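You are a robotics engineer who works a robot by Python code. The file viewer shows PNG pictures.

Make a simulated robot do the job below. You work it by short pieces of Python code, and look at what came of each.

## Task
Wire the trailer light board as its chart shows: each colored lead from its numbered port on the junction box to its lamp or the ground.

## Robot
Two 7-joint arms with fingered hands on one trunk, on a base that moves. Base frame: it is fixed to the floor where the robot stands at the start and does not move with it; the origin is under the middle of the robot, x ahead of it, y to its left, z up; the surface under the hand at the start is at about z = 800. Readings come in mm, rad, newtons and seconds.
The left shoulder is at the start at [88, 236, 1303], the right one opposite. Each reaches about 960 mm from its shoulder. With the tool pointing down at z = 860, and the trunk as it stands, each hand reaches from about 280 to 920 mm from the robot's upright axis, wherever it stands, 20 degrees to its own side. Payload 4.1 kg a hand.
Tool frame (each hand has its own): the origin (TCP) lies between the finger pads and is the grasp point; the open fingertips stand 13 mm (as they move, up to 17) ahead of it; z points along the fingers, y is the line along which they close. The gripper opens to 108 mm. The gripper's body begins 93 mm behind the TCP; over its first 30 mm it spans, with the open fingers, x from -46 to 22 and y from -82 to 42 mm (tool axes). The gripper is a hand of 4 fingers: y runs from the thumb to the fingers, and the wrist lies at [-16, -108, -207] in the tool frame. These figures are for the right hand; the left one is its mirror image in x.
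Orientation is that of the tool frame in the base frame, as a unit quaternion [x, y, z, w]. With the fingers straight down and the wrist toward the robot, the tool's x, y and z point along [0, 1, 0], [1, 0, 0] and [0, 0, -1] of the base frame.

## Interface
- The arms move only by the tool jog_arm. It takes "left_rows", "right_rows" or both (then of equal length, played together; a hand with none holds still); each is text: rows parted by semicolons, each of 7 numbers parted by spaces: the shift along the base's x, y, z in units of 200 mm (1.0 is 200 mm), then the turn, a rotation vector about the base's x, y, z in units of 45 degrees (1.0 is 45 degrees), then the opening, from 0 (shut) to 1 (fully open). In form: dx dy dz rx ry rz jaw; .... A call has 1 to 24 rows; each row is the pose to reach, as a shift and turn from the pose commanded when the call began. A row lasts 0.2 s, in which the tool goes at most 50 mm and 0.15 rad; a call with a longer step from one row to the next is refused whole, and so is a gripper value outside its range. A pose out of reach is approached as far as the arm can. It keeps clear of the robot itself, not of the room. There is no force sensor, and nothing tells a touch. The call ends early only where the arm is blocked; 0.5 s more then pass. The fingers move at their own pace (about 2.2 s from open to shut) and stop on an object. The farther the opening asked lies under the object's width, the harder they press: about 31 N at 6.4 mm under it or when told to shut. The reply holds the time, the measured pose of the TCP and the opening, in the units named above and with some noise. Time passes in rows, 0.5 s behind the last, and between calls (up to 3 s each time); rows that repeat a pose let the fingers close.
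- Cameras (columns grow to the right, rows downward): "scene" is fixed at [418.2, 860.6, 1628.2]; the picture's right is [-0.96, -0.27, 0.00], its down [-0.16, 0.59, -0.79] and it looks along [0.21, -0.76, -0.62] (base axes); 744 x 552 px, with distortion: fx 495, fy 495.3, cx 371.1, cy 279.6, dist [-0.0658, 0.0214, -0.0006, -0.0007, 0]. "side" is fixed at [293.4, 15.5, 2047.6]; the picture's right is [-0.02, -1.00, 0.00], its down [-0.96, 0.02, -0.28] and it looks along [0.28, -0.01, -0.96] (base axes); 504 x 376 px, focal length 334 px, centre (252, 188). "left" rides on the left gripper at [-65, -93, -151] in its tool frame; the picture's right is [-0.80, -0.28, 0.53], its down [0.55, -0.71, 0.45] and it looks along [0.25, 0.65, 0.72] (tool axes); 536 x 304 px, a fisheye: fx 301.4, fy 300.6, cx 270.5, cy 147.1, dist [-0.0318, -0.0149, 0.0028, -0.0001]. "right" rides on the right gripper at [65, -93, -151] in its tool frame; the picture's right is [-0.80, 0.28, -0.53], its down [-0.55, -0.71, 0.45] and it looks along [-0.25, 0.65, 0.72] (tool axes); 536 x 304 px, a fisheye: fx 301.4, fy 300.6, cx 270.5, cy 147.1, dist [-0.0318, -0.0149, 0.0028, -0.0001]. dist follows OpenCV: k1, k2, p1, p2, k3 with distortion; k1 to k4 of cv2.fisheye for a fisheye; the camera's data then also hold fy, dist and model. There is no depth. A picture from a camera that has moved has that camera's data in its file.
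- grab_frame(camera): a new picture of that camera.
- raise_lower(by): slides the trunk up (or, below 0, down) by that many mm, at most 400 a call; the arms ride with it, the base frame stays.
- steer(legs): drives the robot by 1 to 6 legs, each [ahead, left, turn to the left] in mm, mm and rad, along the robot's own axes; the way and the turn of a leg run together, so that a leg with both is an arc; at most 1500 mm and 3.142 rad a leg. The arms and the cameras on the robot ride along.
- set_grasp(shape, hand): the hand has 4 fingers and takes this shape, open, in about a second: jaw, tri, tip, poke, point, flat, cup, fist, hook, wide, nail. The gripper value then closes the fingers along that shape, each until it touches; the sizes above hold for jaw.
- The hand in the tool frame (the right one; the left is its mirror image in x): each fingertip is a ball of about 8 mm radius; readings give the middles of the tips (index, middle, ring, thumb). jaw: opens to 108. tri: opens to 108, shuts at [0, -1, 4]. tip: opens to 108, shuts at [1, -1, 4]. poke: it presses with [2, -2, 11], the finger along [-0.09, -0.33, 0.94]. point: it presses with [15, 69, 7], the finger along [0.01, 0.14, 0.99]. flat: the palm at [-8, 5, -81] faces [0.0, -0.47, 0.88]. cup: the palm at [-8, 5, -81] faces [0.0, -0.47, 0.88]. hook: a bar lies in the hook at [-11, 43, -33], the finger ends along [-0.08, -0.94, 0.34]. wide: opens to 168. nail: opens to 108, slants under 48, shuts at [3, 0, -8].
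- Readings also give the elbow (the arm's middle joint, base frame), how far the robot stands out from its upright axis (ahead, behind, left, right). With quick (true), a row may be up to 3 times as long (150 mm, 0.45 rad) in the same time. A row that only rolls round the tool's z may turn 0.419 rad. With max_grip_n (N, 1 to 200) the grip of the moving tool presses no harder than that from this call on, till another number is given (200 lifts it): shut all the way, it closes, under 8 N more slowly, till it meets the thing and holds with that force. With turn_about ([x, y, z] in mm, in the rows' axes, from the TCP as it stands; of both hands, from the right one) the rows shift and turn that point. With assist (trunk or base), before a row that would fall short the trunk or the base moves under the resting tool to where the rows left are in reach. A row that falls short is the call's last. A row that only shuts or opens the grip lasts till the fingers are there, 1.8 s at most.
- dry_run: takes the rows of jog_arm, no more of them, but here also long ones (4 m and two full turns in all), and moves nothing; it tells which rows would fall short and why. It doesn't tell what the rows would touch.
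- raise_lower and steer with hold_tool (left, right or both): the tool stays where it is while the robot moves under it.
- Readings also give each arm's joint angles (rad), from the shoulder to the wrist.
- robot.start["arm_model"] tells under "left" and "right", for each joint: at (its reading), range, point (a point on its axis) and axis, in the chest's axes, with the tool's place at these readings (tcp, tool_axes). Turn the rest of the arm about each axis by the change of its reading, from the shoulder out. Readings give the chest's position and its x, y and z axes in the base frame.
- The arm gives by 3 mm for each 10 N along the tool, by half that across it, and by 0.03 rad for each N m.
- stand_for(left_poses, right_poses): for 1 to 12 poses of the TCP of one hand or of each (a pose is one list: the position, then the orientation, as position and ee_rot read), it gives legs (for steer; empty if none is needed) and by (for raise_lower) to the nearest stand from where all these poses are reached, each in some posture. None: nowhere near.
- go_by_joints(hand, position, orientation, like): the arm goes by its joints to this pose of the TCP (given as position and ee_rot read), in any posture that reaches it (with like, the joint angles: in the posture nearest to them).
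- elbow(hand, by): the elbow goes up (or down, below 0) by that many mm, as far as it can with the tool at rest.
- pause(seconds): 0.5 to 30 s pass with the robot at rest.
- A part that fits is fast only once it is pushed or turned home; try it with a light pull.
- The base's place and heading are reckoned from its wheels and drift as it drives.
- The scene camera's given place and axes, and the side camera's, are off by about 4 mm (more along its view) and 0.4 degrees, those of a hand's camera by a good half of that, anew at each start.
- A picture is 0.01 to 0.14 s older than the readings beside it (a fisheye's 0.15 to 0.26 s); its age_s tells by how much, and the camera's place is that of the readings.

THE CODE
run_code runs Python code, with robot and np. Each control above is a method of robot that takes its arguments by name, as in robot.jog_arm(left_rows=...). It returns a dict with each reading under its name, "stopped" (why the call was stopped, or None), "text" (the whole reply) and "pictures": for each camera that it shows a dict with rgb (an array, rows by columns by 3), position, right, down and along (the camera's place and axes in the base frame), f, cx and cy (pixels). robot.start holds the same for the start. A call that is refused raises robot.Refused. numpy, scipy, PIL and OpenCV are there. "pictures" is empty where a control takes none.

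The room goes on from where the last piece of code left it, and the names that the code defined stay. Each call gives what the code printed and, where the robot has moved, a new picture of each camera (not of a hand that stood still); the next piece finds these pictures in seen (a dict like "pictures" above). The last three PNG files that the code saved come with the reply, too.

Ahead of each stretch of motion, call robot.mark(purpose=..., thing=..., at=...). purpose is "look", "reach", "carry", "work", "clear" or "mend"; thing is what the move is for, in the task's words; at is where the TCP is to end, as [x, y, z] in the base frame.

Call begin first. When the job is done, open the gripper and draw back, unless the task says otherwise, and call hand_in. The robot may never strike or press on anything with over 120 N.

Request:
begin()

```text
The code runs in /workdir/runs/start0.
clock: 0.0
left_position: [609.3, 315.1, 1245.0]
left_ee_rot: [0.707, 0.707, 0.0, 0.0]
left_width: 107.6
left_shape: jaw
left_fingertips: [[-8.8, 61.2, 3.7], [10.4, 60.4, 4.2], [28.2, 62.1, 0.2], [6.6, -60.6, 1.4]]
left_joint angles: [1.0, 1.281, -0.525, 2.183, 1.203, -1.607, 1.011]
left_elbow: [293.3, 559.3, 1300.7]
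right_position: [610.3, -271.6, 1252.7]
right_ee_rot: [0.707, 0.707, -0.001, 0.0]
right_width: 107.9
right_shape: jaw
right_fingertips: [[8.2, 61.0, 3.7], [-10.3, 62.0, 4.3], [-28.2, 61.8, 0.0], [-7.1, -61.3, 3.1]]
right_joint angles: [1.162, 1.216, -0.539, 1.824, -1.909, 1.627, -2.398]
right_elbow: [325.5, -536.4, 1322.7]
trunk travel left (down, up): [-800.0, 140.0]
robot x, y, heading: [0.7, -3.5, 0.002]
stands out: [692.0, 289.0, 639.0, 619.0]
chest position: [4.5, -0.4, 1292.7]
chest axes: [[1.0, 0.0, -0.004], [0.0, 1.0, -0.0001], [0.004, 0.0001, 1.0]]
at 0 s; pictures: scene, right, left, side
```

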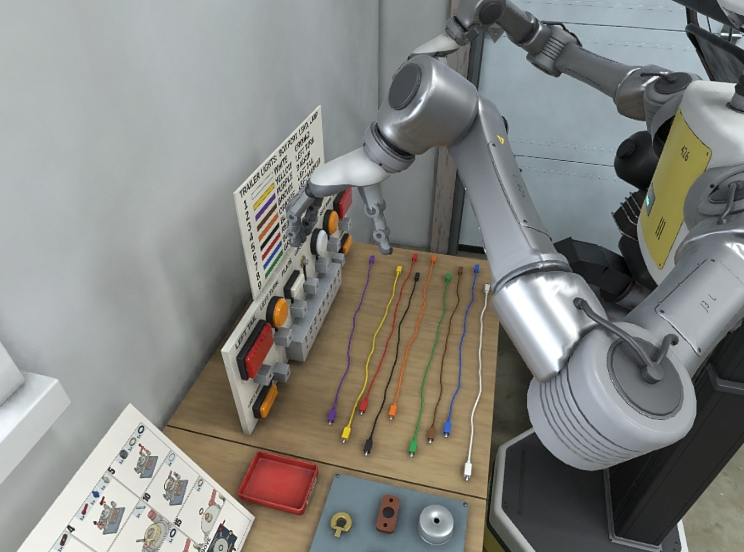

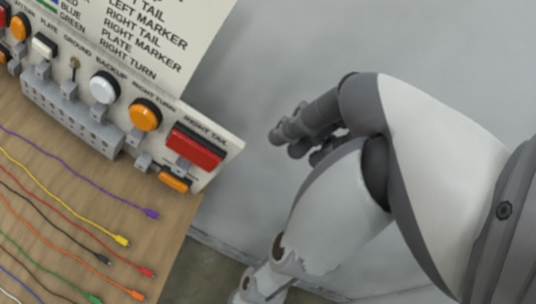

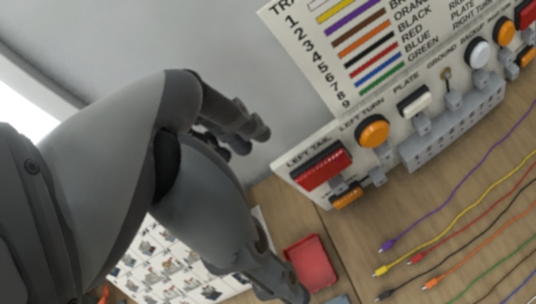

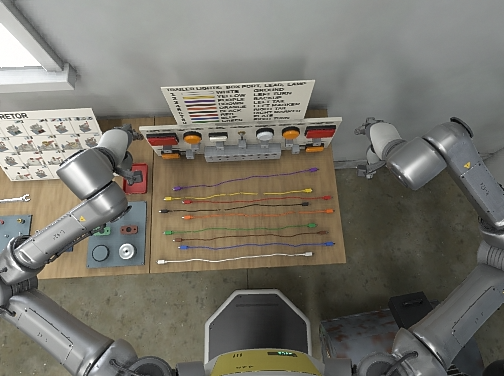

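```python
import numpy as np, cv2, os
from PIL import Image
print(robot.start.keys())
P=robot.start['pictures']
for k,v in P.items():
    print(k,{a:(b if a!='rgb' else b.shape) for a,b in v.items()})
def crop(im,box,s,name):
    x0,y0,x1,y1=box
    a=cv2.resize(np.ascontiguousarray(im[y0:y1,x0:x1]),None,fx=s,fy=s,interpolation=cv2.INTER_CUBIC)
    Image.fromarray(a).save(name)
crop(P['side']['rgb'],(130,70,360,280),5,'a.png')
crop(P['scene']['rgb'],(200,90,520,500),3,'b.png')
crop(P['left']['rgb'],(250,0,536,304),4,'c.png')
print(robot.start['arm_model'])
```

```text
dict_keys(['stopped', 'text', 'clock', 'left_position', 'left_ee_rot', 'left_width', 'left_shape', 'left_fingertips', 'left_joint angles', 'left_elbow', 'right_position', 'right_ee_rot', 'right_width', 'right_shape', 'right_fingertips', 'right_joint angles', 'right_elbow', 'trunk travel left (down, up)', 'robot x, y, heading', 'stands out', 'chest position', 'chest axes', 'pictures', 'arm_model'])
scene {'position': array([ 418.2,  860.6, 1628.2]), 'right': array([-0.9638, -0.2668,  0.    ]), 'down': array([-0.1646,  0.5946, -0.787 ]), 'along': array([ 0.21  , -0.7585, -0.6169]), 'f': 495.0, 'cx': 371.1, 'cy': 279.6, 'fy': 495.3, 'dist': array([-0.0658,  0.0214, -0.0006, -0.0007,  0.    ]), 'model': 'radial', 'age_s': 0.089, 'rgb': (552, 744, 3)}
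right {'position': array([ 516.5, -205.1, 1403.5]), 'right': array([ 0.2857, -0.7972,  0.5318]), 'down': array([-0.7061, -0.5503, -0.4455]), 'along': array([ 0.6478, -0.2483, -0.7202]), 'f': 301.4, 'cx': 270.5, 'cy': 147.1, 'fy': 300.6, 'dist': array([-0.0318, -0.0149,  0.0028, -0.0001]), 'model': 'fisheye', 'age_s': 0.189, 'rgb': (304, 536, 3)}
left {'position': array([ 519.8,  251.2, 1397. ]), 'right': array([-0.284 , -0.7982, -0.5312]), 'down': array([-0.707 ,  0.5486, -0.4463]), 'along': array([ 0.6478,  0.2488, -0.7201]), 'f': 301.4, 'cx': 270.5, 'cy': 147.1, 'fy': 300.6, 'dist': array([-0.0318, -0.0149,  0.0028, -0.0001]), 'model': 'fisheye', 'age_s': 0.228, 'rgb': (304, 536, 3)}
side {'position': array([ 293.4,   15.5, 2047.6]), 'right': array([-0.0222, -0.9998,  0.    ]), 'down': array([-0.9609,  0.0214, -0.2761]), 'along': array([ 0.276 , -0.0061, -0.9611]), 'f': 333.7, 'cx': 252.0, 'cy': 188.0, 'age_s': 0.058, 'rgb': (376, 504, 3)}
{'left': {'at': [1.00077, 1.2816, -0.52569, 2.18271, 1.20288, -1.6071, 1.01107], 'range': [[-1.15192, 2.96706], [-0.40143, 2.56563], [-2.56563, 2.56563], [0.03491, 2.51327], [-2.86234, 2.86234], [-2.00713, 2.00713], [-3.00197, 3.00197]], 'point': [[64.9, 165.5, 0.6], [83.1, 236.2, 10.2], [136.9, 337.6, 5.8], [288.1, 561.1, 8.0], [357.2, 486.9, 51.3], [490.7, 331.4, 163.6], [524.1, 331.4, 119.9]], 'axis': [[0.0012, -0.9553, -0.2956], [0.5364, -0.2489, 0.8064], [-0.4681, -0.8828, 0.0389], [0.3382, -0.2196, -0.9151], [-0.3994, 0.847, -0.3509], [-0.6734, -0.5308, -0.5146], [-0.6072, 0.0, 0.7946]], 'slides': [False, False, False, False, False, False, False], 'tcp': [600.3, 315.2, -42.6], 'tool_axes': [[0.0002, 1.0, 0.0002], [1.0, -0.0002, 0.0067], [0.0067, 0.0002, -1.0]]}, 'right': {'at': [1.16256, 1.21597, -0.53948, 1.82474, -1.90887, 1.62665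, -2.39738], 'range': [[-1.15192, 2.96706], [-0.40143, 2.56563], [-2.56563, 2.56563], [0.03491, 2.51327], [-2.86234, 2.86234], [-2.00713, 2.00713], [-3.00197, 3.00197]], 'point': [[64.9, -165.8, 0.5], [84.8, -235.5, 13.2], [149.0, -330.7, 13.8], [321.3, -537.7, 31.3], [402.0, -487.7, 87.3], [490.2, -287.9, 170.6], [523.6, -287.9, 126.9]], 'axis': [[-0.0012, -0.9554, 0.2954], [-0.3935, -0.2712, -0.8784], [0.559, -0.8292, 0.0056], [-0.4241, -0.2801, 0.8612], [0.5493, 0.6765, 0.4905], [-0.5386, 0.7355, -0.4112], [0.6073, 0.0005, -0.7945]], 'slides': [False, False, False, False, False, False, False], 'tcp': [599.8, -271.6, -35.6], 'tool_axes': [[-0.0005, 1.0, 0.0003], [1.0, 0.0005, 0.0068], [0.0068, 0.0003, -1.0]]}}
at 0 s; pictures: a.png, b.png, c.png
```

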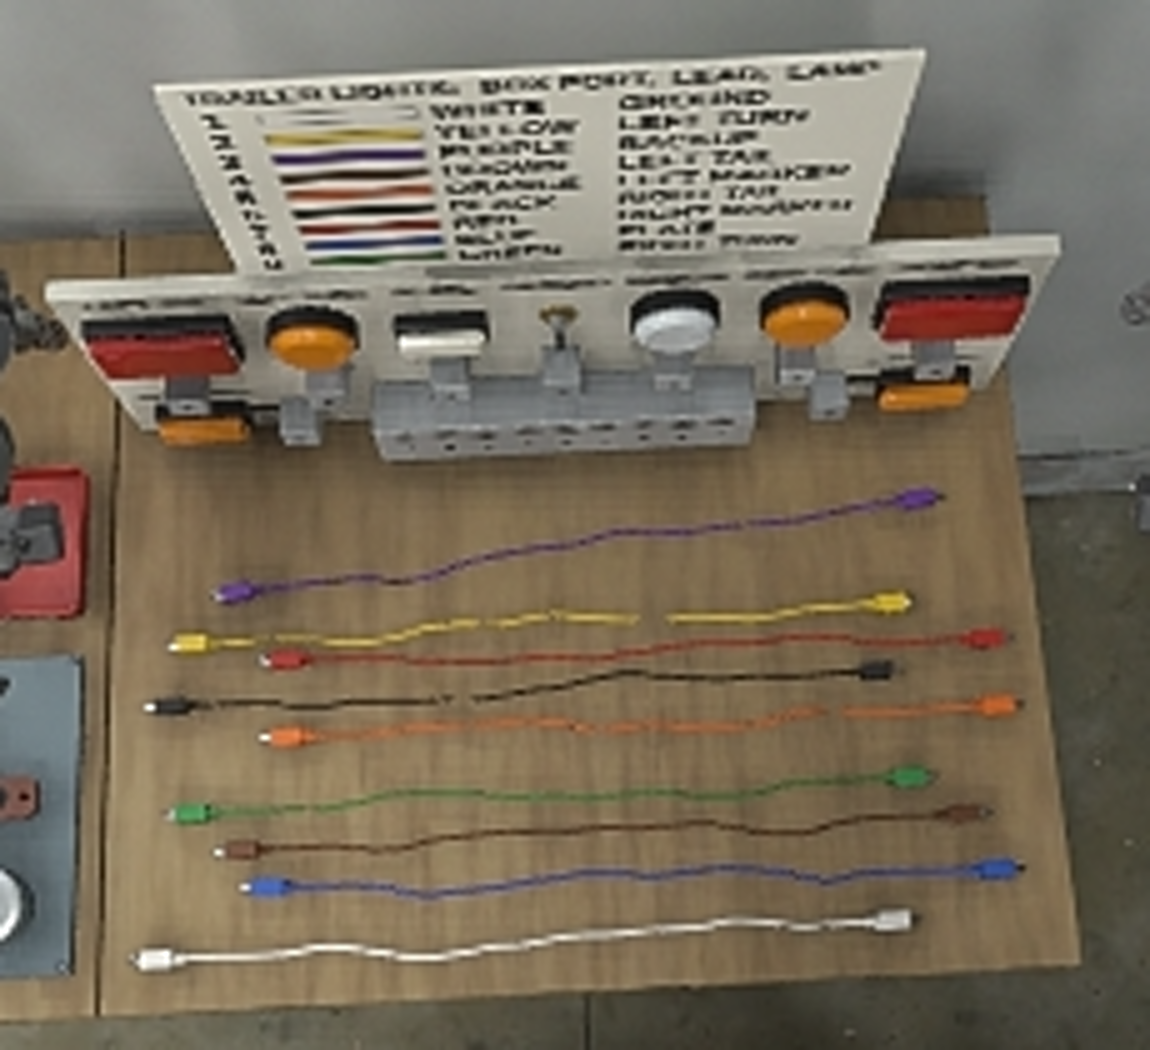

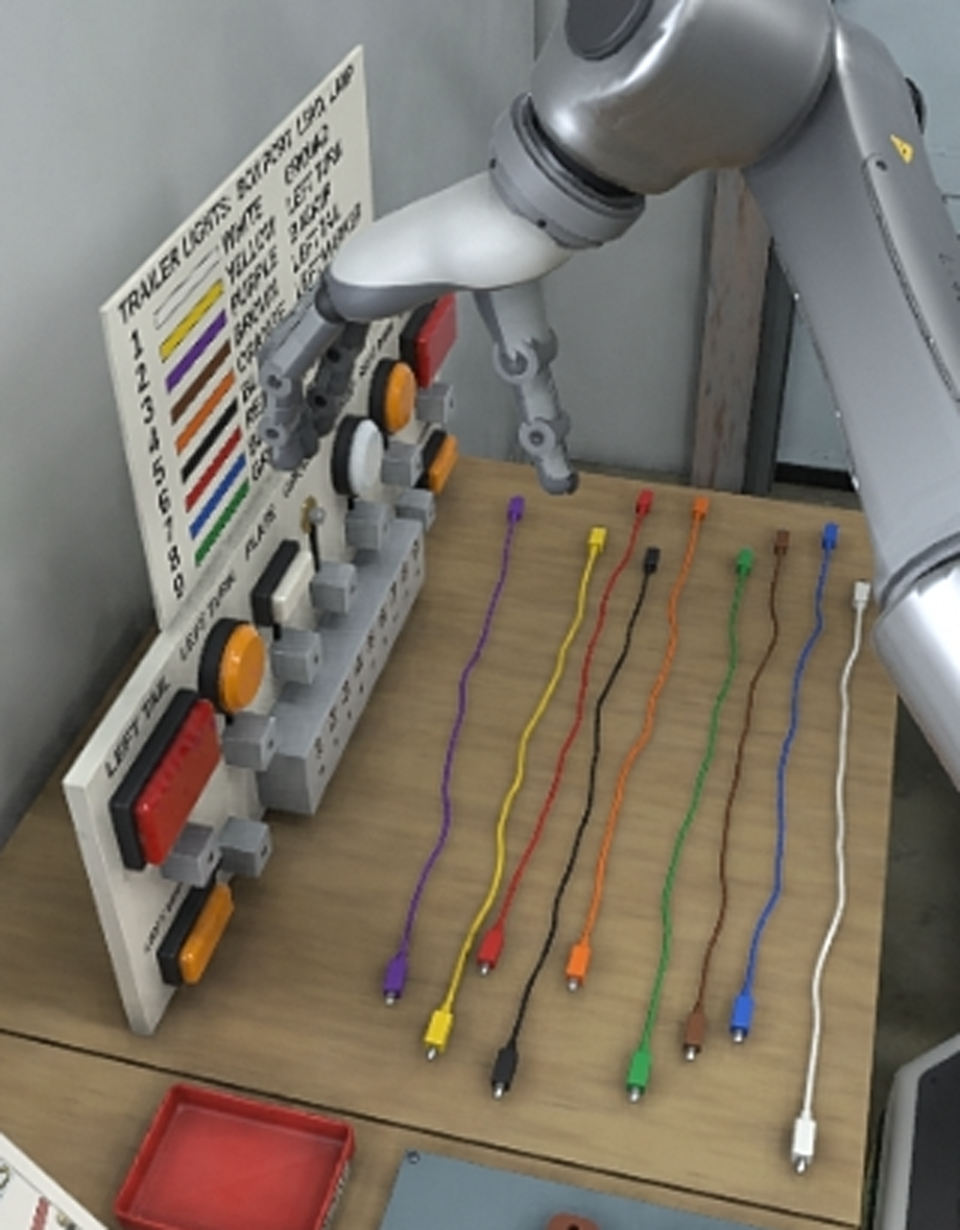

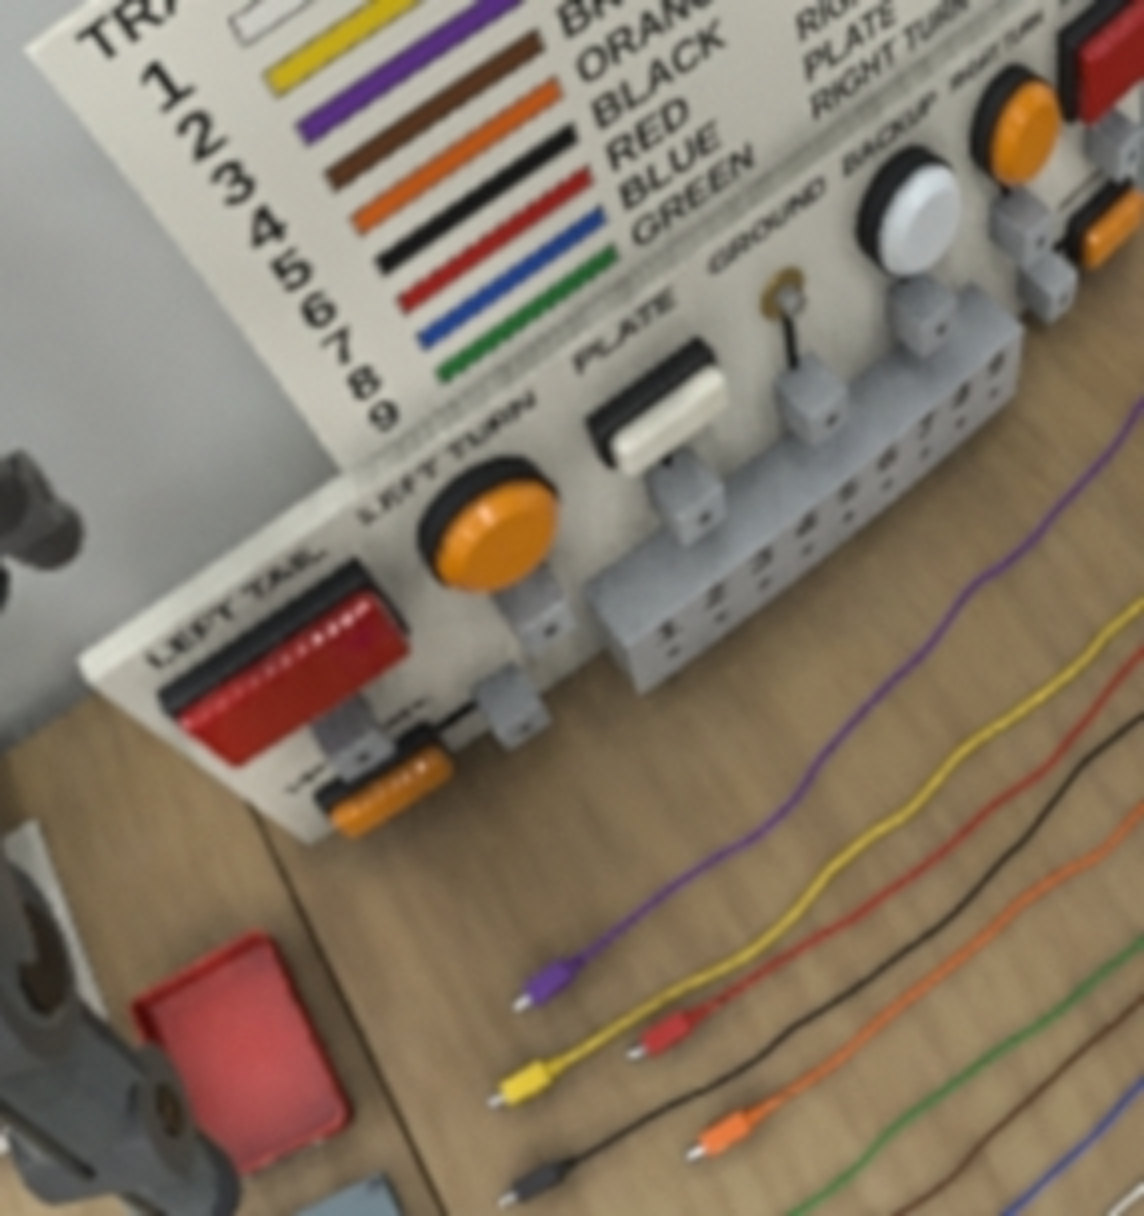

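```python
import time
from scipy.spatial.transform import Rotation as Rot
from scipy.optimize import least_squares
def grab(cam,n=1):
    ims=[];ps=[]
    for i in range(n):
        r=robot.grab_frame(camera=cam)
        p=r['pictures'][cam]; ims.append(p['rgb'].astype(np.float32)); ps.append(p)
    p=dict(ps[-1]); p['rgb']=np.clip(np.mean(ims,0)+.5,0,255).astype(np.uint8); p['frgb']=np.mean(ims,0)
    for k in ['position','right','down','along']:
        p[k]=np.mean([q[k] for q in ps],0)
    p['raw']=r
    return p
def camR(p):
    M=np.array([p['right'],p['down'],p['along']],float)
    u,s,vt=np.linalg.svd(M); return u@vt
def proj(p,X):
    X=np.atleast_2d(np.array(X,float)); c=(X-p['position'])@camR(p).T
    fx=p['f'];fy=p.get('fy',fx); m=p.get('model')
    if m=='fisheye':
        r=np.hypot(c[:,0],c[:,1]); th=np.arctan2(r,c[:,2]); k=p['dist']
        td=th*(1+k[0]*th**2+k[1]*th**4+k[2]*th**6+k[3]*th**8)
        x=c[:,0]/np.maximum(r,1e-9)*td;y=c[:,1]/np.maximum(r,1e-9)*td
    else:
        x=c[:,0]/c[:,2];y=c[:,1]/c[:,2]
        if m=='radial':
            k1,k2,p1,p2,k3=p['dist'];r2=x*x+y*y;f=1+k1*r2+k2*r2**2+k3*r2**3
            x,y=x*f+2*p1*x*y+p2*(r2+2*x*x),y*f+p1*(r2+2*y*y)+2*p2*x*y
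    return np.c_[fx*x+p['cx'],fy*y+p['cy']]
def ray(p,uv):
    fx=p['f'];fy=p.get('fy',fx); m=p.get('model')
    x=(uv[0]-p['cx'])/fx;y=(uv[1]-p['cy'])/fy
    if m=='fisheye':
        td=np.hypot(x,y);th=td;k=p['dist']
        for i in range(20): th=td/(1+k[0]*th**2+k[1]*th**4+k[2]*th**6+k[3]*th**8)
        d=np.array([x/max(td,1e-9)*np.sin(th),y/max(td,1e-9)*np.sin(th),np.cos(th)])
    else:
        if m=='radial':
            k1,k2,p1,p2,k3=p['dist'];x0,y0=x,y
            for i in range(20):
                r2=x*x+y*y;f=1+k1*r2+k2*r2**2+k3*r2**3
                x,y=(x0-2*p1*x*y-p2*(r2+2*x*x))/f,(y0-p1*(r2+2*y*y)-2*p2*x*y)/f
        d=np.array([x,y,1.]);d/=np.linalg.norm(d)
    return d@camR(p)
def onplane(p,uv,z=800,n=(0,0,1)):
    n=np.array(n,float);d=ray(p,uv);o=np.array(p['position']);return o+d*(z-o@n)/(d@n)
def tri(obs):
    A=np.zeros((3,3));b=np.zeros(3)
    for p,uv in obs:
        d=ray(p,uv);M=np.eye(3)-np.outer(d,d);A+=M;b+=M@p['position']
    X=np.linalg.solve(A,b)
    return X,[np.round(proj(p,X)[0]-uv,1) for p,uv in obs]
t=time.time()
S0={c:grab(c,8) for c in ['scene','side','left','right']}
print(time.time()-t, S0['right']['raw'].keys(), S0['right']['raw'].get('clock'))
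def gcrop(p,box,s,name,step=10,pts=None):
    im=p['rgb'] if isinstance(p,dict) else p
    x0,y0,x1,y1=box
    x0=max(0,x0);y0=max(0,y0)
    a=cv2.resize(np.ascontiguousarray(im[y0:y1,x0:x1]),None,fx=s,fy=s,interpolation=cv2.INTER_CUBIC)
    if step:
      for x in range((x0//step+1)*step,x1,step):
        X=int((x-x0+.5)*s);cv2.line(a,(X,0),(X,8),(255,0,0),1);cv2.putText(a,str(x),(X-12,20),0,.4,(255,0,0),1)
      for y in range((y0//step+1)*step,y1,step):
        Y=int((y-y0+.5)*s);cv2.line(a,(0,Y),(8,Y),(255,0,0),1);cv2.putText(a,str(y),(10,Y+4),0,.4,(255,0,0),1)
    if pts is not None:
        for u,v in pts:
            cv2.circle(a,(int((u-x0+.5)*s),int((v-y0+.5)*s)),2,(0,255,255),-1)
    if name: Image.fromarray(a).save(name)
    return a
gcrop(S0['scene'],(215,180,375,440),5,'a.png')
gcrop(S0['left'],(266,30,536,230),5,'b.png')
gcrop(S0['right'],(0,0,260,220),5,'c.png');
```

```text
12.78947639465332 dict_keys(['stopped', 'text', 'taken', 'pictures']) None
at 0 s; pictures: a.png, b.png, c.png
```

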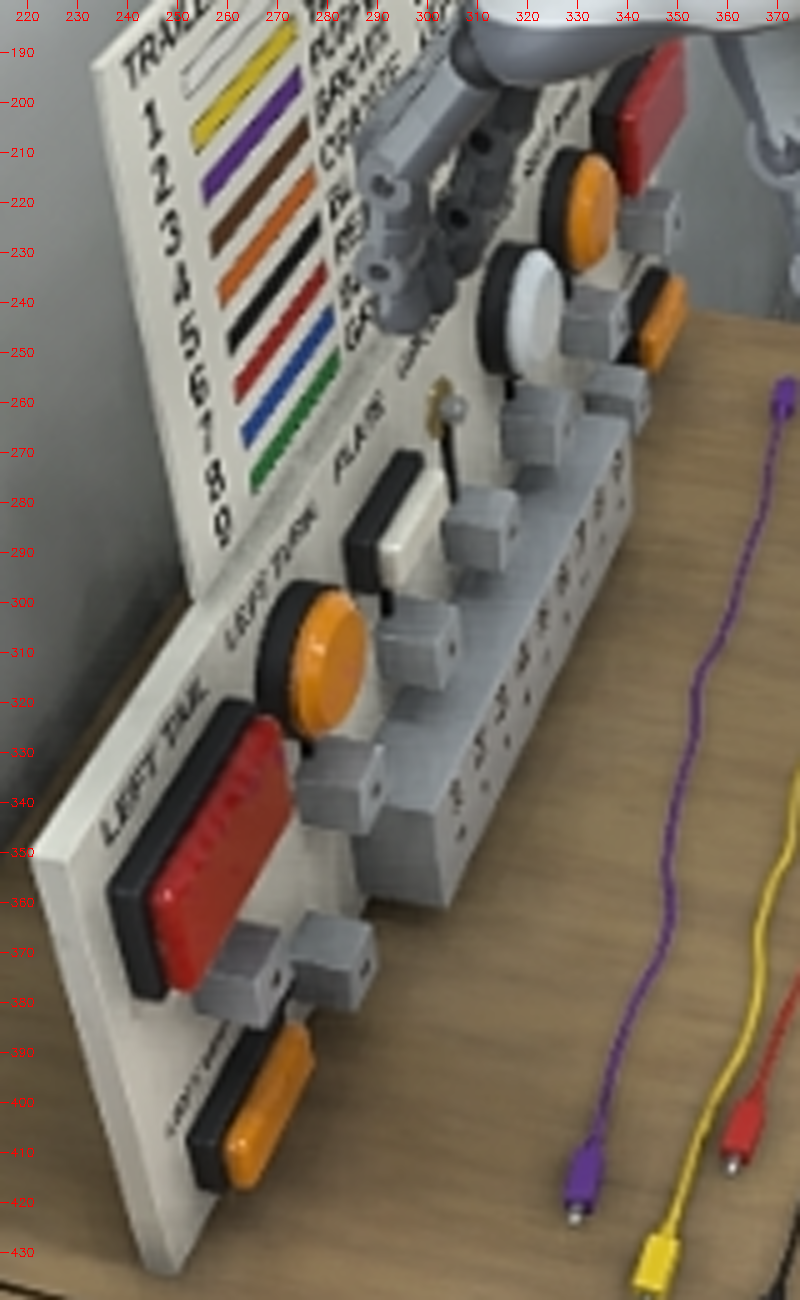

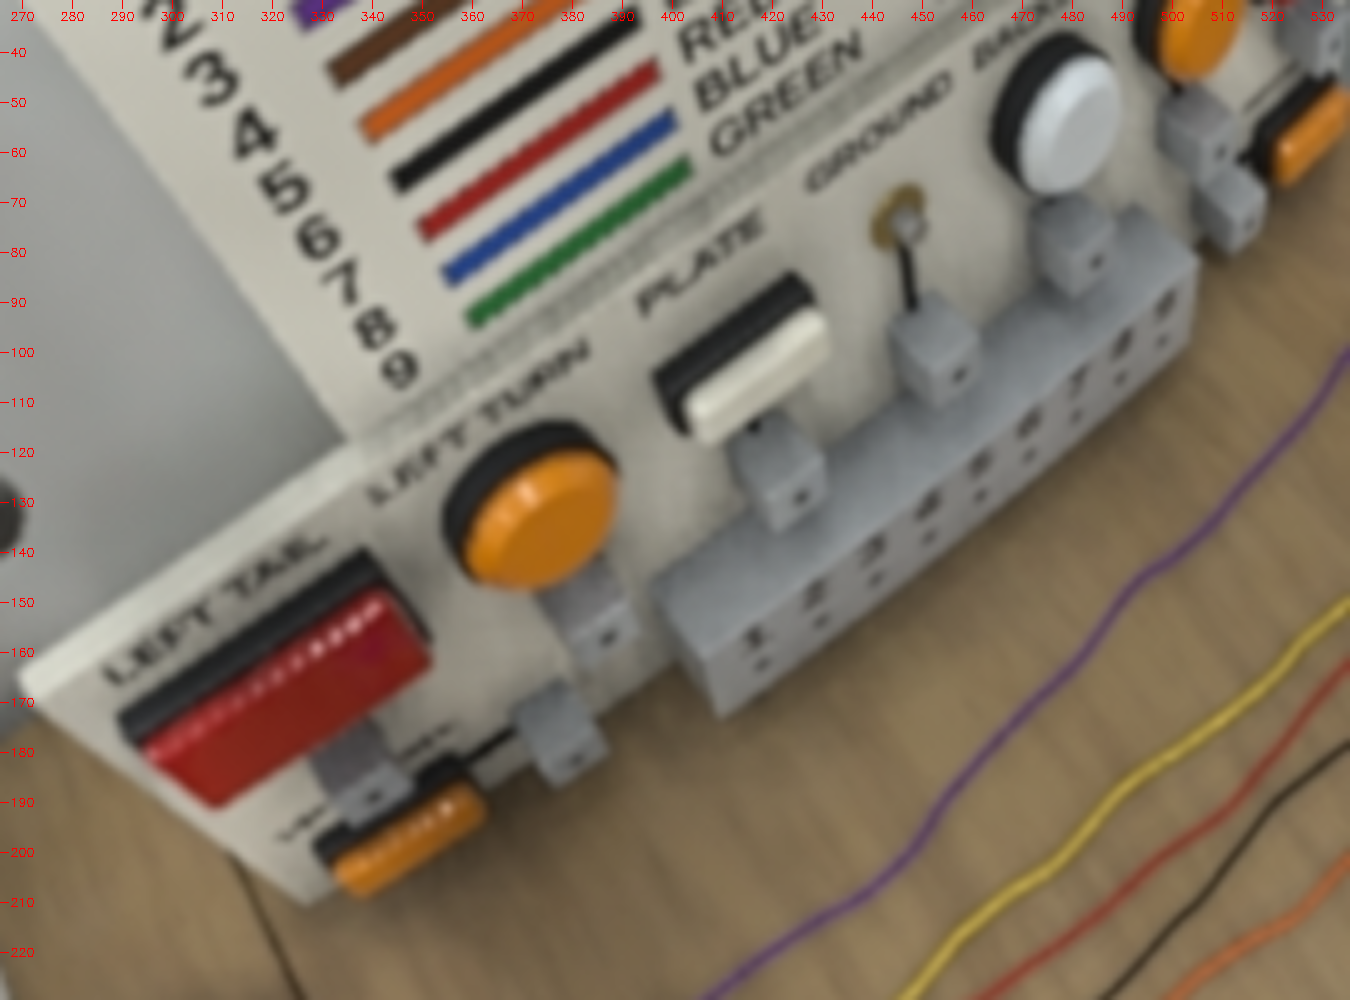

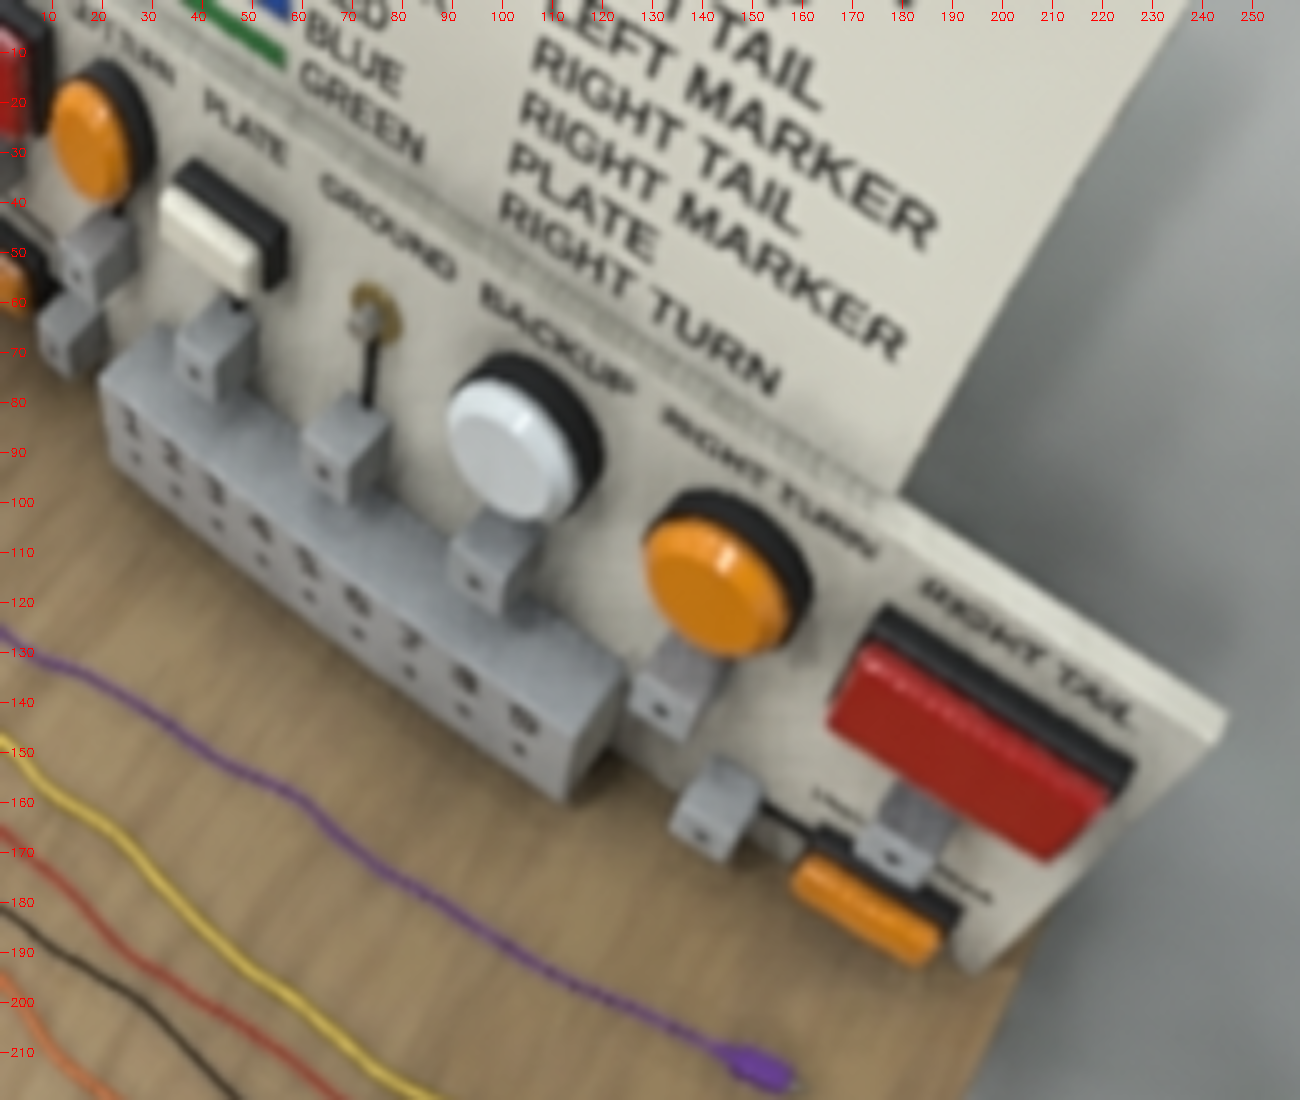

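```python
def blob(p,uv,r=2.5,sig=None):
    g=p['frgb'].mean(2) if 'frgb' in p else p['rgb'].astype(np.float32).mean(2)
    u,v=uv
    for it in range(6):
        R=int(r+2)
        x0,y0=int(round(u))-R,int(round(v))-R
        pa=g[y0:y0+2*R+1,x0:x0+2*R+1]
        yy,xx=np.mgrid[y0:y0+2*R+1,x0:x0+2*R+1]
        d=np.hypot(xx-u,yy-v)
        bg=np.median(pa[(d>r-0.7)&(d<r+0.8)])
        w=np.clip(bg-pa-0.25*(bg-pa[d<r].min()),0,None)*(d<=r)
        if w.sum()<=0: break
        u=(w*xx).sum()/w.sum();v=(w*yy).sum()/w.sum()
    return np.array([u,v])
def z2(box,s,pts): return [np.array([box[0]+x/s-.5,box[1]+y/s-.5]) for x,y in pts]
names=[str(i) for i in range(1,10)]+['LTAIL','LMARK','LTURN','PLATE','GND','BACK','RTURN','RMARK','RTAIL']
L=z2((266,30),5,[(763,664),(822,621),(877,579),(930,537),(981,495),(1030,456),(1076,416),(1120,378),(1163,340),(374,795),(576,759),(609,638),(801,496),(960,374),(1097,260),(1221,152),(1249,216),(1335,44)])
Rr=z2((0,0),5,[(135,457),(176,491),(218,525),(263,560),(309,597),(358,633),(410,671),(463,711),(519,751),None or (0,0),(55,352),(77,273),(195,371),(324,470),(474,581),(660,709),(702,835),(893,857)])
Sc=z2((215,180),5,[(461,833),(485,786),(507,742),(528,699),(547,658),(566,620),(583,582),(602,546),(619,512),(276,979),(366,969),(377,790),(453,647),(512,530),(566,425),(620,325),(644,402),(675,222)])
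H0={};OBS0={}
for i,n in enumerate(names):
    obs=[(S0['left'],blob(S0['left'],L[i],2.2))]
    if n!='LTAIL': obs.append((S0['right'],blob(S0['right'],Rr[i],2.2)))
    obs.append((S0['scene'],Sc[i]))
    X,e=tri(obs);H0[n]=X;OBS0[n]=obs
    X2=tri(obs[:2])[0]
    print(n,X.round(1),X2.round(1),e)
cols=['purple','yellow','red','black','orange','green','brown','blue','white']
sideL=z2((130,70),5,[(236,592),(189,642),(287,659),(170,705),(286,737),(191,812),(240,850),(266,886),(156,959)])
sideR=z2((130,70),5,[(916,498),(890,602),(987,638),(877,669),(998,705),(908,776),(963,812),(997,869),(896,920)])
scL=z2((200,90),3,[(396,974),(438,1030),(491,945),(505,1067),(577,962),(638,1072),(695,1030),(741,1013),(804,1139)])
scR=z2((200,90),3,[(516,508),(597,541),(645,502),(651,560),(700,508),(744,562),(781,543),(830,536),(861,594)])
PL0={}
for i,c in enumerate(cols):
    for e,a,b in (('L',sideL,scL),('R',sideR,scR)):
        X,er=tri([(S0['side'],a[i]),(S0['scene'],b[i])]);PL0[c,e]=X
        print(c,e,X.round(1),er)
```

```text
1 [758.5 166.2 844.1] [762.6 169.4 834.8] [array([3.1, 0.7]), array([ 0.4, -2.4]), array([-0.7,  1.2])]
2 [759.1 135.9 844. ] [763.3 138.7 834.8] [array([3. , 0.6]), array([ 0.3, -2.2]), array([-0.8,  1.1])]
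3 [759.9 106.6 844. ] [764.3 109.1 834.8] [array([3.1, 0.6]), array([ 0.2, -2.2]), array([-1. ,  1.1])]
4 [760.7  76.9 843.7] [765.4  79.1 834. ] [array([3.2, 0.5]), array([ 0.2, -2.3]), array([-1. ,  1.2])]
5 [761.8  47.4 843.6] [766.2  49.2 834.3] [array([3. , 0.4]), array([ 0.2, -2.2]), array([-0.9,  1.2])]
6 [762.7  18.  842.9] [767.1  19.3 834.2] [array([2.8, 0.5]), array([ 0.2, -2.1]), array([-1. ,  1.1])]
7 [763.9 -12.  842.2] [767.7 -11.1 833.8] [array([2.6, 0.4]), array([ 0.3, -2.2]), array([-0.7,  1.1])]
8 [764.6 -41.8 841.8] [768.6 -41.3 833.6] [array([2.6, 0.5]), array([ 0.2, -2. ]), array([-0.9,  1. ])]
9 [765.6 -71.4 841.2] [769.5 -71.2 833.6] [array([2.4, 0.5]), array([ 0.2, -1.8]), array([-0.9,  0.9])]
LTAIL [765.1 322.2 924.8] [765.1 322.2 924.8] [array([0.7, 1.3]), array([-1.2, -0.7])]
LMARK [760.4 252.9 849.3] [759.4 254.1 845.8] [array([1.2, 0.7]), array([ 1.5, -2.8]), array([1.8, 1.4])]
LTURN [768.7 217.7 917.7] [772.8 221.2 910.3] [array([3.3, 1. ]), array([ 0.4, -2.3]), array([-0.9,  1. ])]
PLATE [771.1 128.3 917.5] [775.7 131.  909.5] [array([3.3, 0.6]), array([ 0.2, -2.3]), array([-1. ,  1.2])]
GND [773.4  47.4 918.1] [777.8  49.3 909.4] [array([3.1, 0. ]), array([ 0.3, -2.4]), array([-0.7,  1.5])]
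BACK [775.6 -33.7 918.6] [780.2 -32.8 908.9] [array([ 2.9, -0.4]), array([ 0.2, -2.5]), array([-0.6,  1.8])]
RTURN [ 778.2 -122.4  917.9] [ 783.3 -122.9  907.5] [array([ 2.7, -0.5]), array([ 0.2, -2.4]), array([-0.7,  1.8])]
RMARK [ 775.1 -158.7  851.2] [ 772.3 -158.3  854.6] [array([-0.4,  0.8]), array([ 1., -1.]), array([ 1. , -0.2])]
Traceback (most recent call last):
  File "code3", line 23, in <module>
    obs=[(S0['left'],blob(S0['left'],L[i],2.2))]
                     ~~~~^^^^^^^^^^^^^^^^^^^^^
  File "code3", line 11, in blob
    bg=np.median(pa[(d>r-0.7)&(d<r+0.8)])
                 ~~^^^^^^^^^^^^^^^^^^^^^
IndexError: boolean index did not match indexed array along axis 1; size of axis is 8 but size of corresponding boolean axis is 9
at 0 s; pictures: none, as the robot has not moved
```

```python
def blob(p,uv,r=2.5):
    g=p['frgb'].mean(2) if 'frgb' in p else p['rgb'].astype(np.float32).mean(2)
    g=np.pad(g,12,mode='edge')
    u,v=uv[0]+12,uv[1]+12
    for it in range(6):
        R=int(r+2)
        x0,y0=int(round(u))-R,int(round(v))-R
        pa=g[y0:y0+2*R+1,x0:x0+2*R+1]
        yy,xx=np.mgrid[y0:y0+2*R+1,x0:x0+2*R+1]
        d=np.hypot(xx-u,yy-v)
        bg=np.median(pa[(d>r-0.7)&(d<r+0.8)])
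        w=np.clip(bg-pa-0.25*(bg-pa[d<r].min()),0,None)*(d<=r)
        if w.sum()<=0: break
        u=(w*xx).sum()/w.sum();v=(w*yy).sum()/w.sum()
    return np.array([u-12,v-12])
n='RTAIL';OBS0[n]=[(S0['right'],blob(S0['right'],Rr[17],2.2)),(S0['scene'],Sc[17])];H0[n],e=tri(OBS0[n]);print(H0[n],e)
cols=['purple','yellow','red','black','orange','green','brown','blue','white']
sideL=z2((130,70),5,[(236,592),(189,642),(287,659),(170,705),(286,737),(191,812),(240,850),(266,886),(156,959)])
sideR=z2((130,70),5,[(916,498),(890,602),(987,638),(877,669),(998,705),(908,776),(963,812),(997,869),(896,920)])
scL=z2((200,90),3,[(396,974),(438,1030),(491,945),(505,1067),(577,962),(638,1072),(695,1030),(741,1013),(804,1139)])
scR=z2((200,90),3,[(516,508),(597,541),(645,502),(651,560),(700,508),(744,562),(781,543),(830,536),(861,594)])
PL0={}
for i,c in enumerate(cols):
    for e,a,b in (('L',sideL,scL),('R',sideR,scR)):
        X,er=tri([(S0['side'],a[i]),(S0['scene'],b[i])]);PL0[c,e]=X
        print(c,e,X.round(1),er)
gcrop(S0['scene'],(320,385,480,490),8,'a.png')
gcrop(S0['left'],(365,230,465,304),12,'b.png')
gcrop(S0['right'],(75,195,175,304),10,'c.png');
for uv in [(248,290),(210,322),(282,292),(346,262),(150,273),(328,110),(154,117)]: print(uv,onplane(S0['side'],uv,800).round(0))
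```

```text
[ 777.60078253 -225.89864462  921.70764624] [array([ 0.6, -1. ]), array([0.7, 0.4])]
purple L [655.4 297.5 812.8] [array([-0. , -0.1]), array([0.2, 0.1])]
purple R [ 719.2 -231.2  814.6] [array([-0., -0.]), array([0., 0.])]
yellow L [615.7 331.7 813.1] [array([-0.,  0.]), array([-0., -0.])]
yellow R [ 635.7 -205.7  811.4] [array([0. , 0.1]), array([-0.1, -0. ])]
red L [601.6 256.8 811.5] [array([ 0. , -0.1]), array([0.2, 0.1])]
red R [ 605.6 -278.   811.2] [array([0. , 0.1]), array([-0.1, -0. ])]
black L [567.5 344.5 810.1] [array([-0.,  0.]), array([-0.1, -0. ])]
black R [ 582.9 -192.3  810.4] [array([-0. ,  0.2]), array([-0.2, -0.1])]
orange L [541.6 255.5 812.1] [array([ 0. , -0.2]), array([0.4, 0.2])]
orange R [ 553.3 -281.8  811.5] [array([-0.,  0.]), array([-0., -0.])]
green L [486.1 325.1 808.8] [array([-0.,  0.]), array([-0., -0.])]
green R [ 500.7 -209.9  811.7] [array([-0.,  0.]), array([-0., -0.])]
brown L [456.8 286.9 811.5] [array([-0.,  0.]), array([-0., -0.])]
brown R [ 472.7 -249.   810.4] [array([-0. ,  0.1]), array([-0.2, -0.1])]
blue L [430.1 266.7 812. ] [array([ 0., -0.]), array([0., 0.])]
blue R [ 430.2 -270.5  811.4] [array([-0. ,  0.1]), array([-0.1, -0. ])]
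white L [379.3 345.2 809.8] [array([-0.,  0.]), array([-0.1, -0. ])]
white R [ 394.9 -193.8  810.2] [array([-0. ,  0.1]), array([-0.2, -0. ])]
(248, 290) [273.  30. 800.]
(210, 322) [169. 165. 800.]
(282, 292) [263. -91. 800.]
(346, 262) [ 363. -330.  800.]
(150, 273) [339. 384. 800.]
(328, 110) [ 983. -317.  800.]
(154, 117) [967. 407. 800.]
at 0 s; pictures: a.png, b.png, c.png
```

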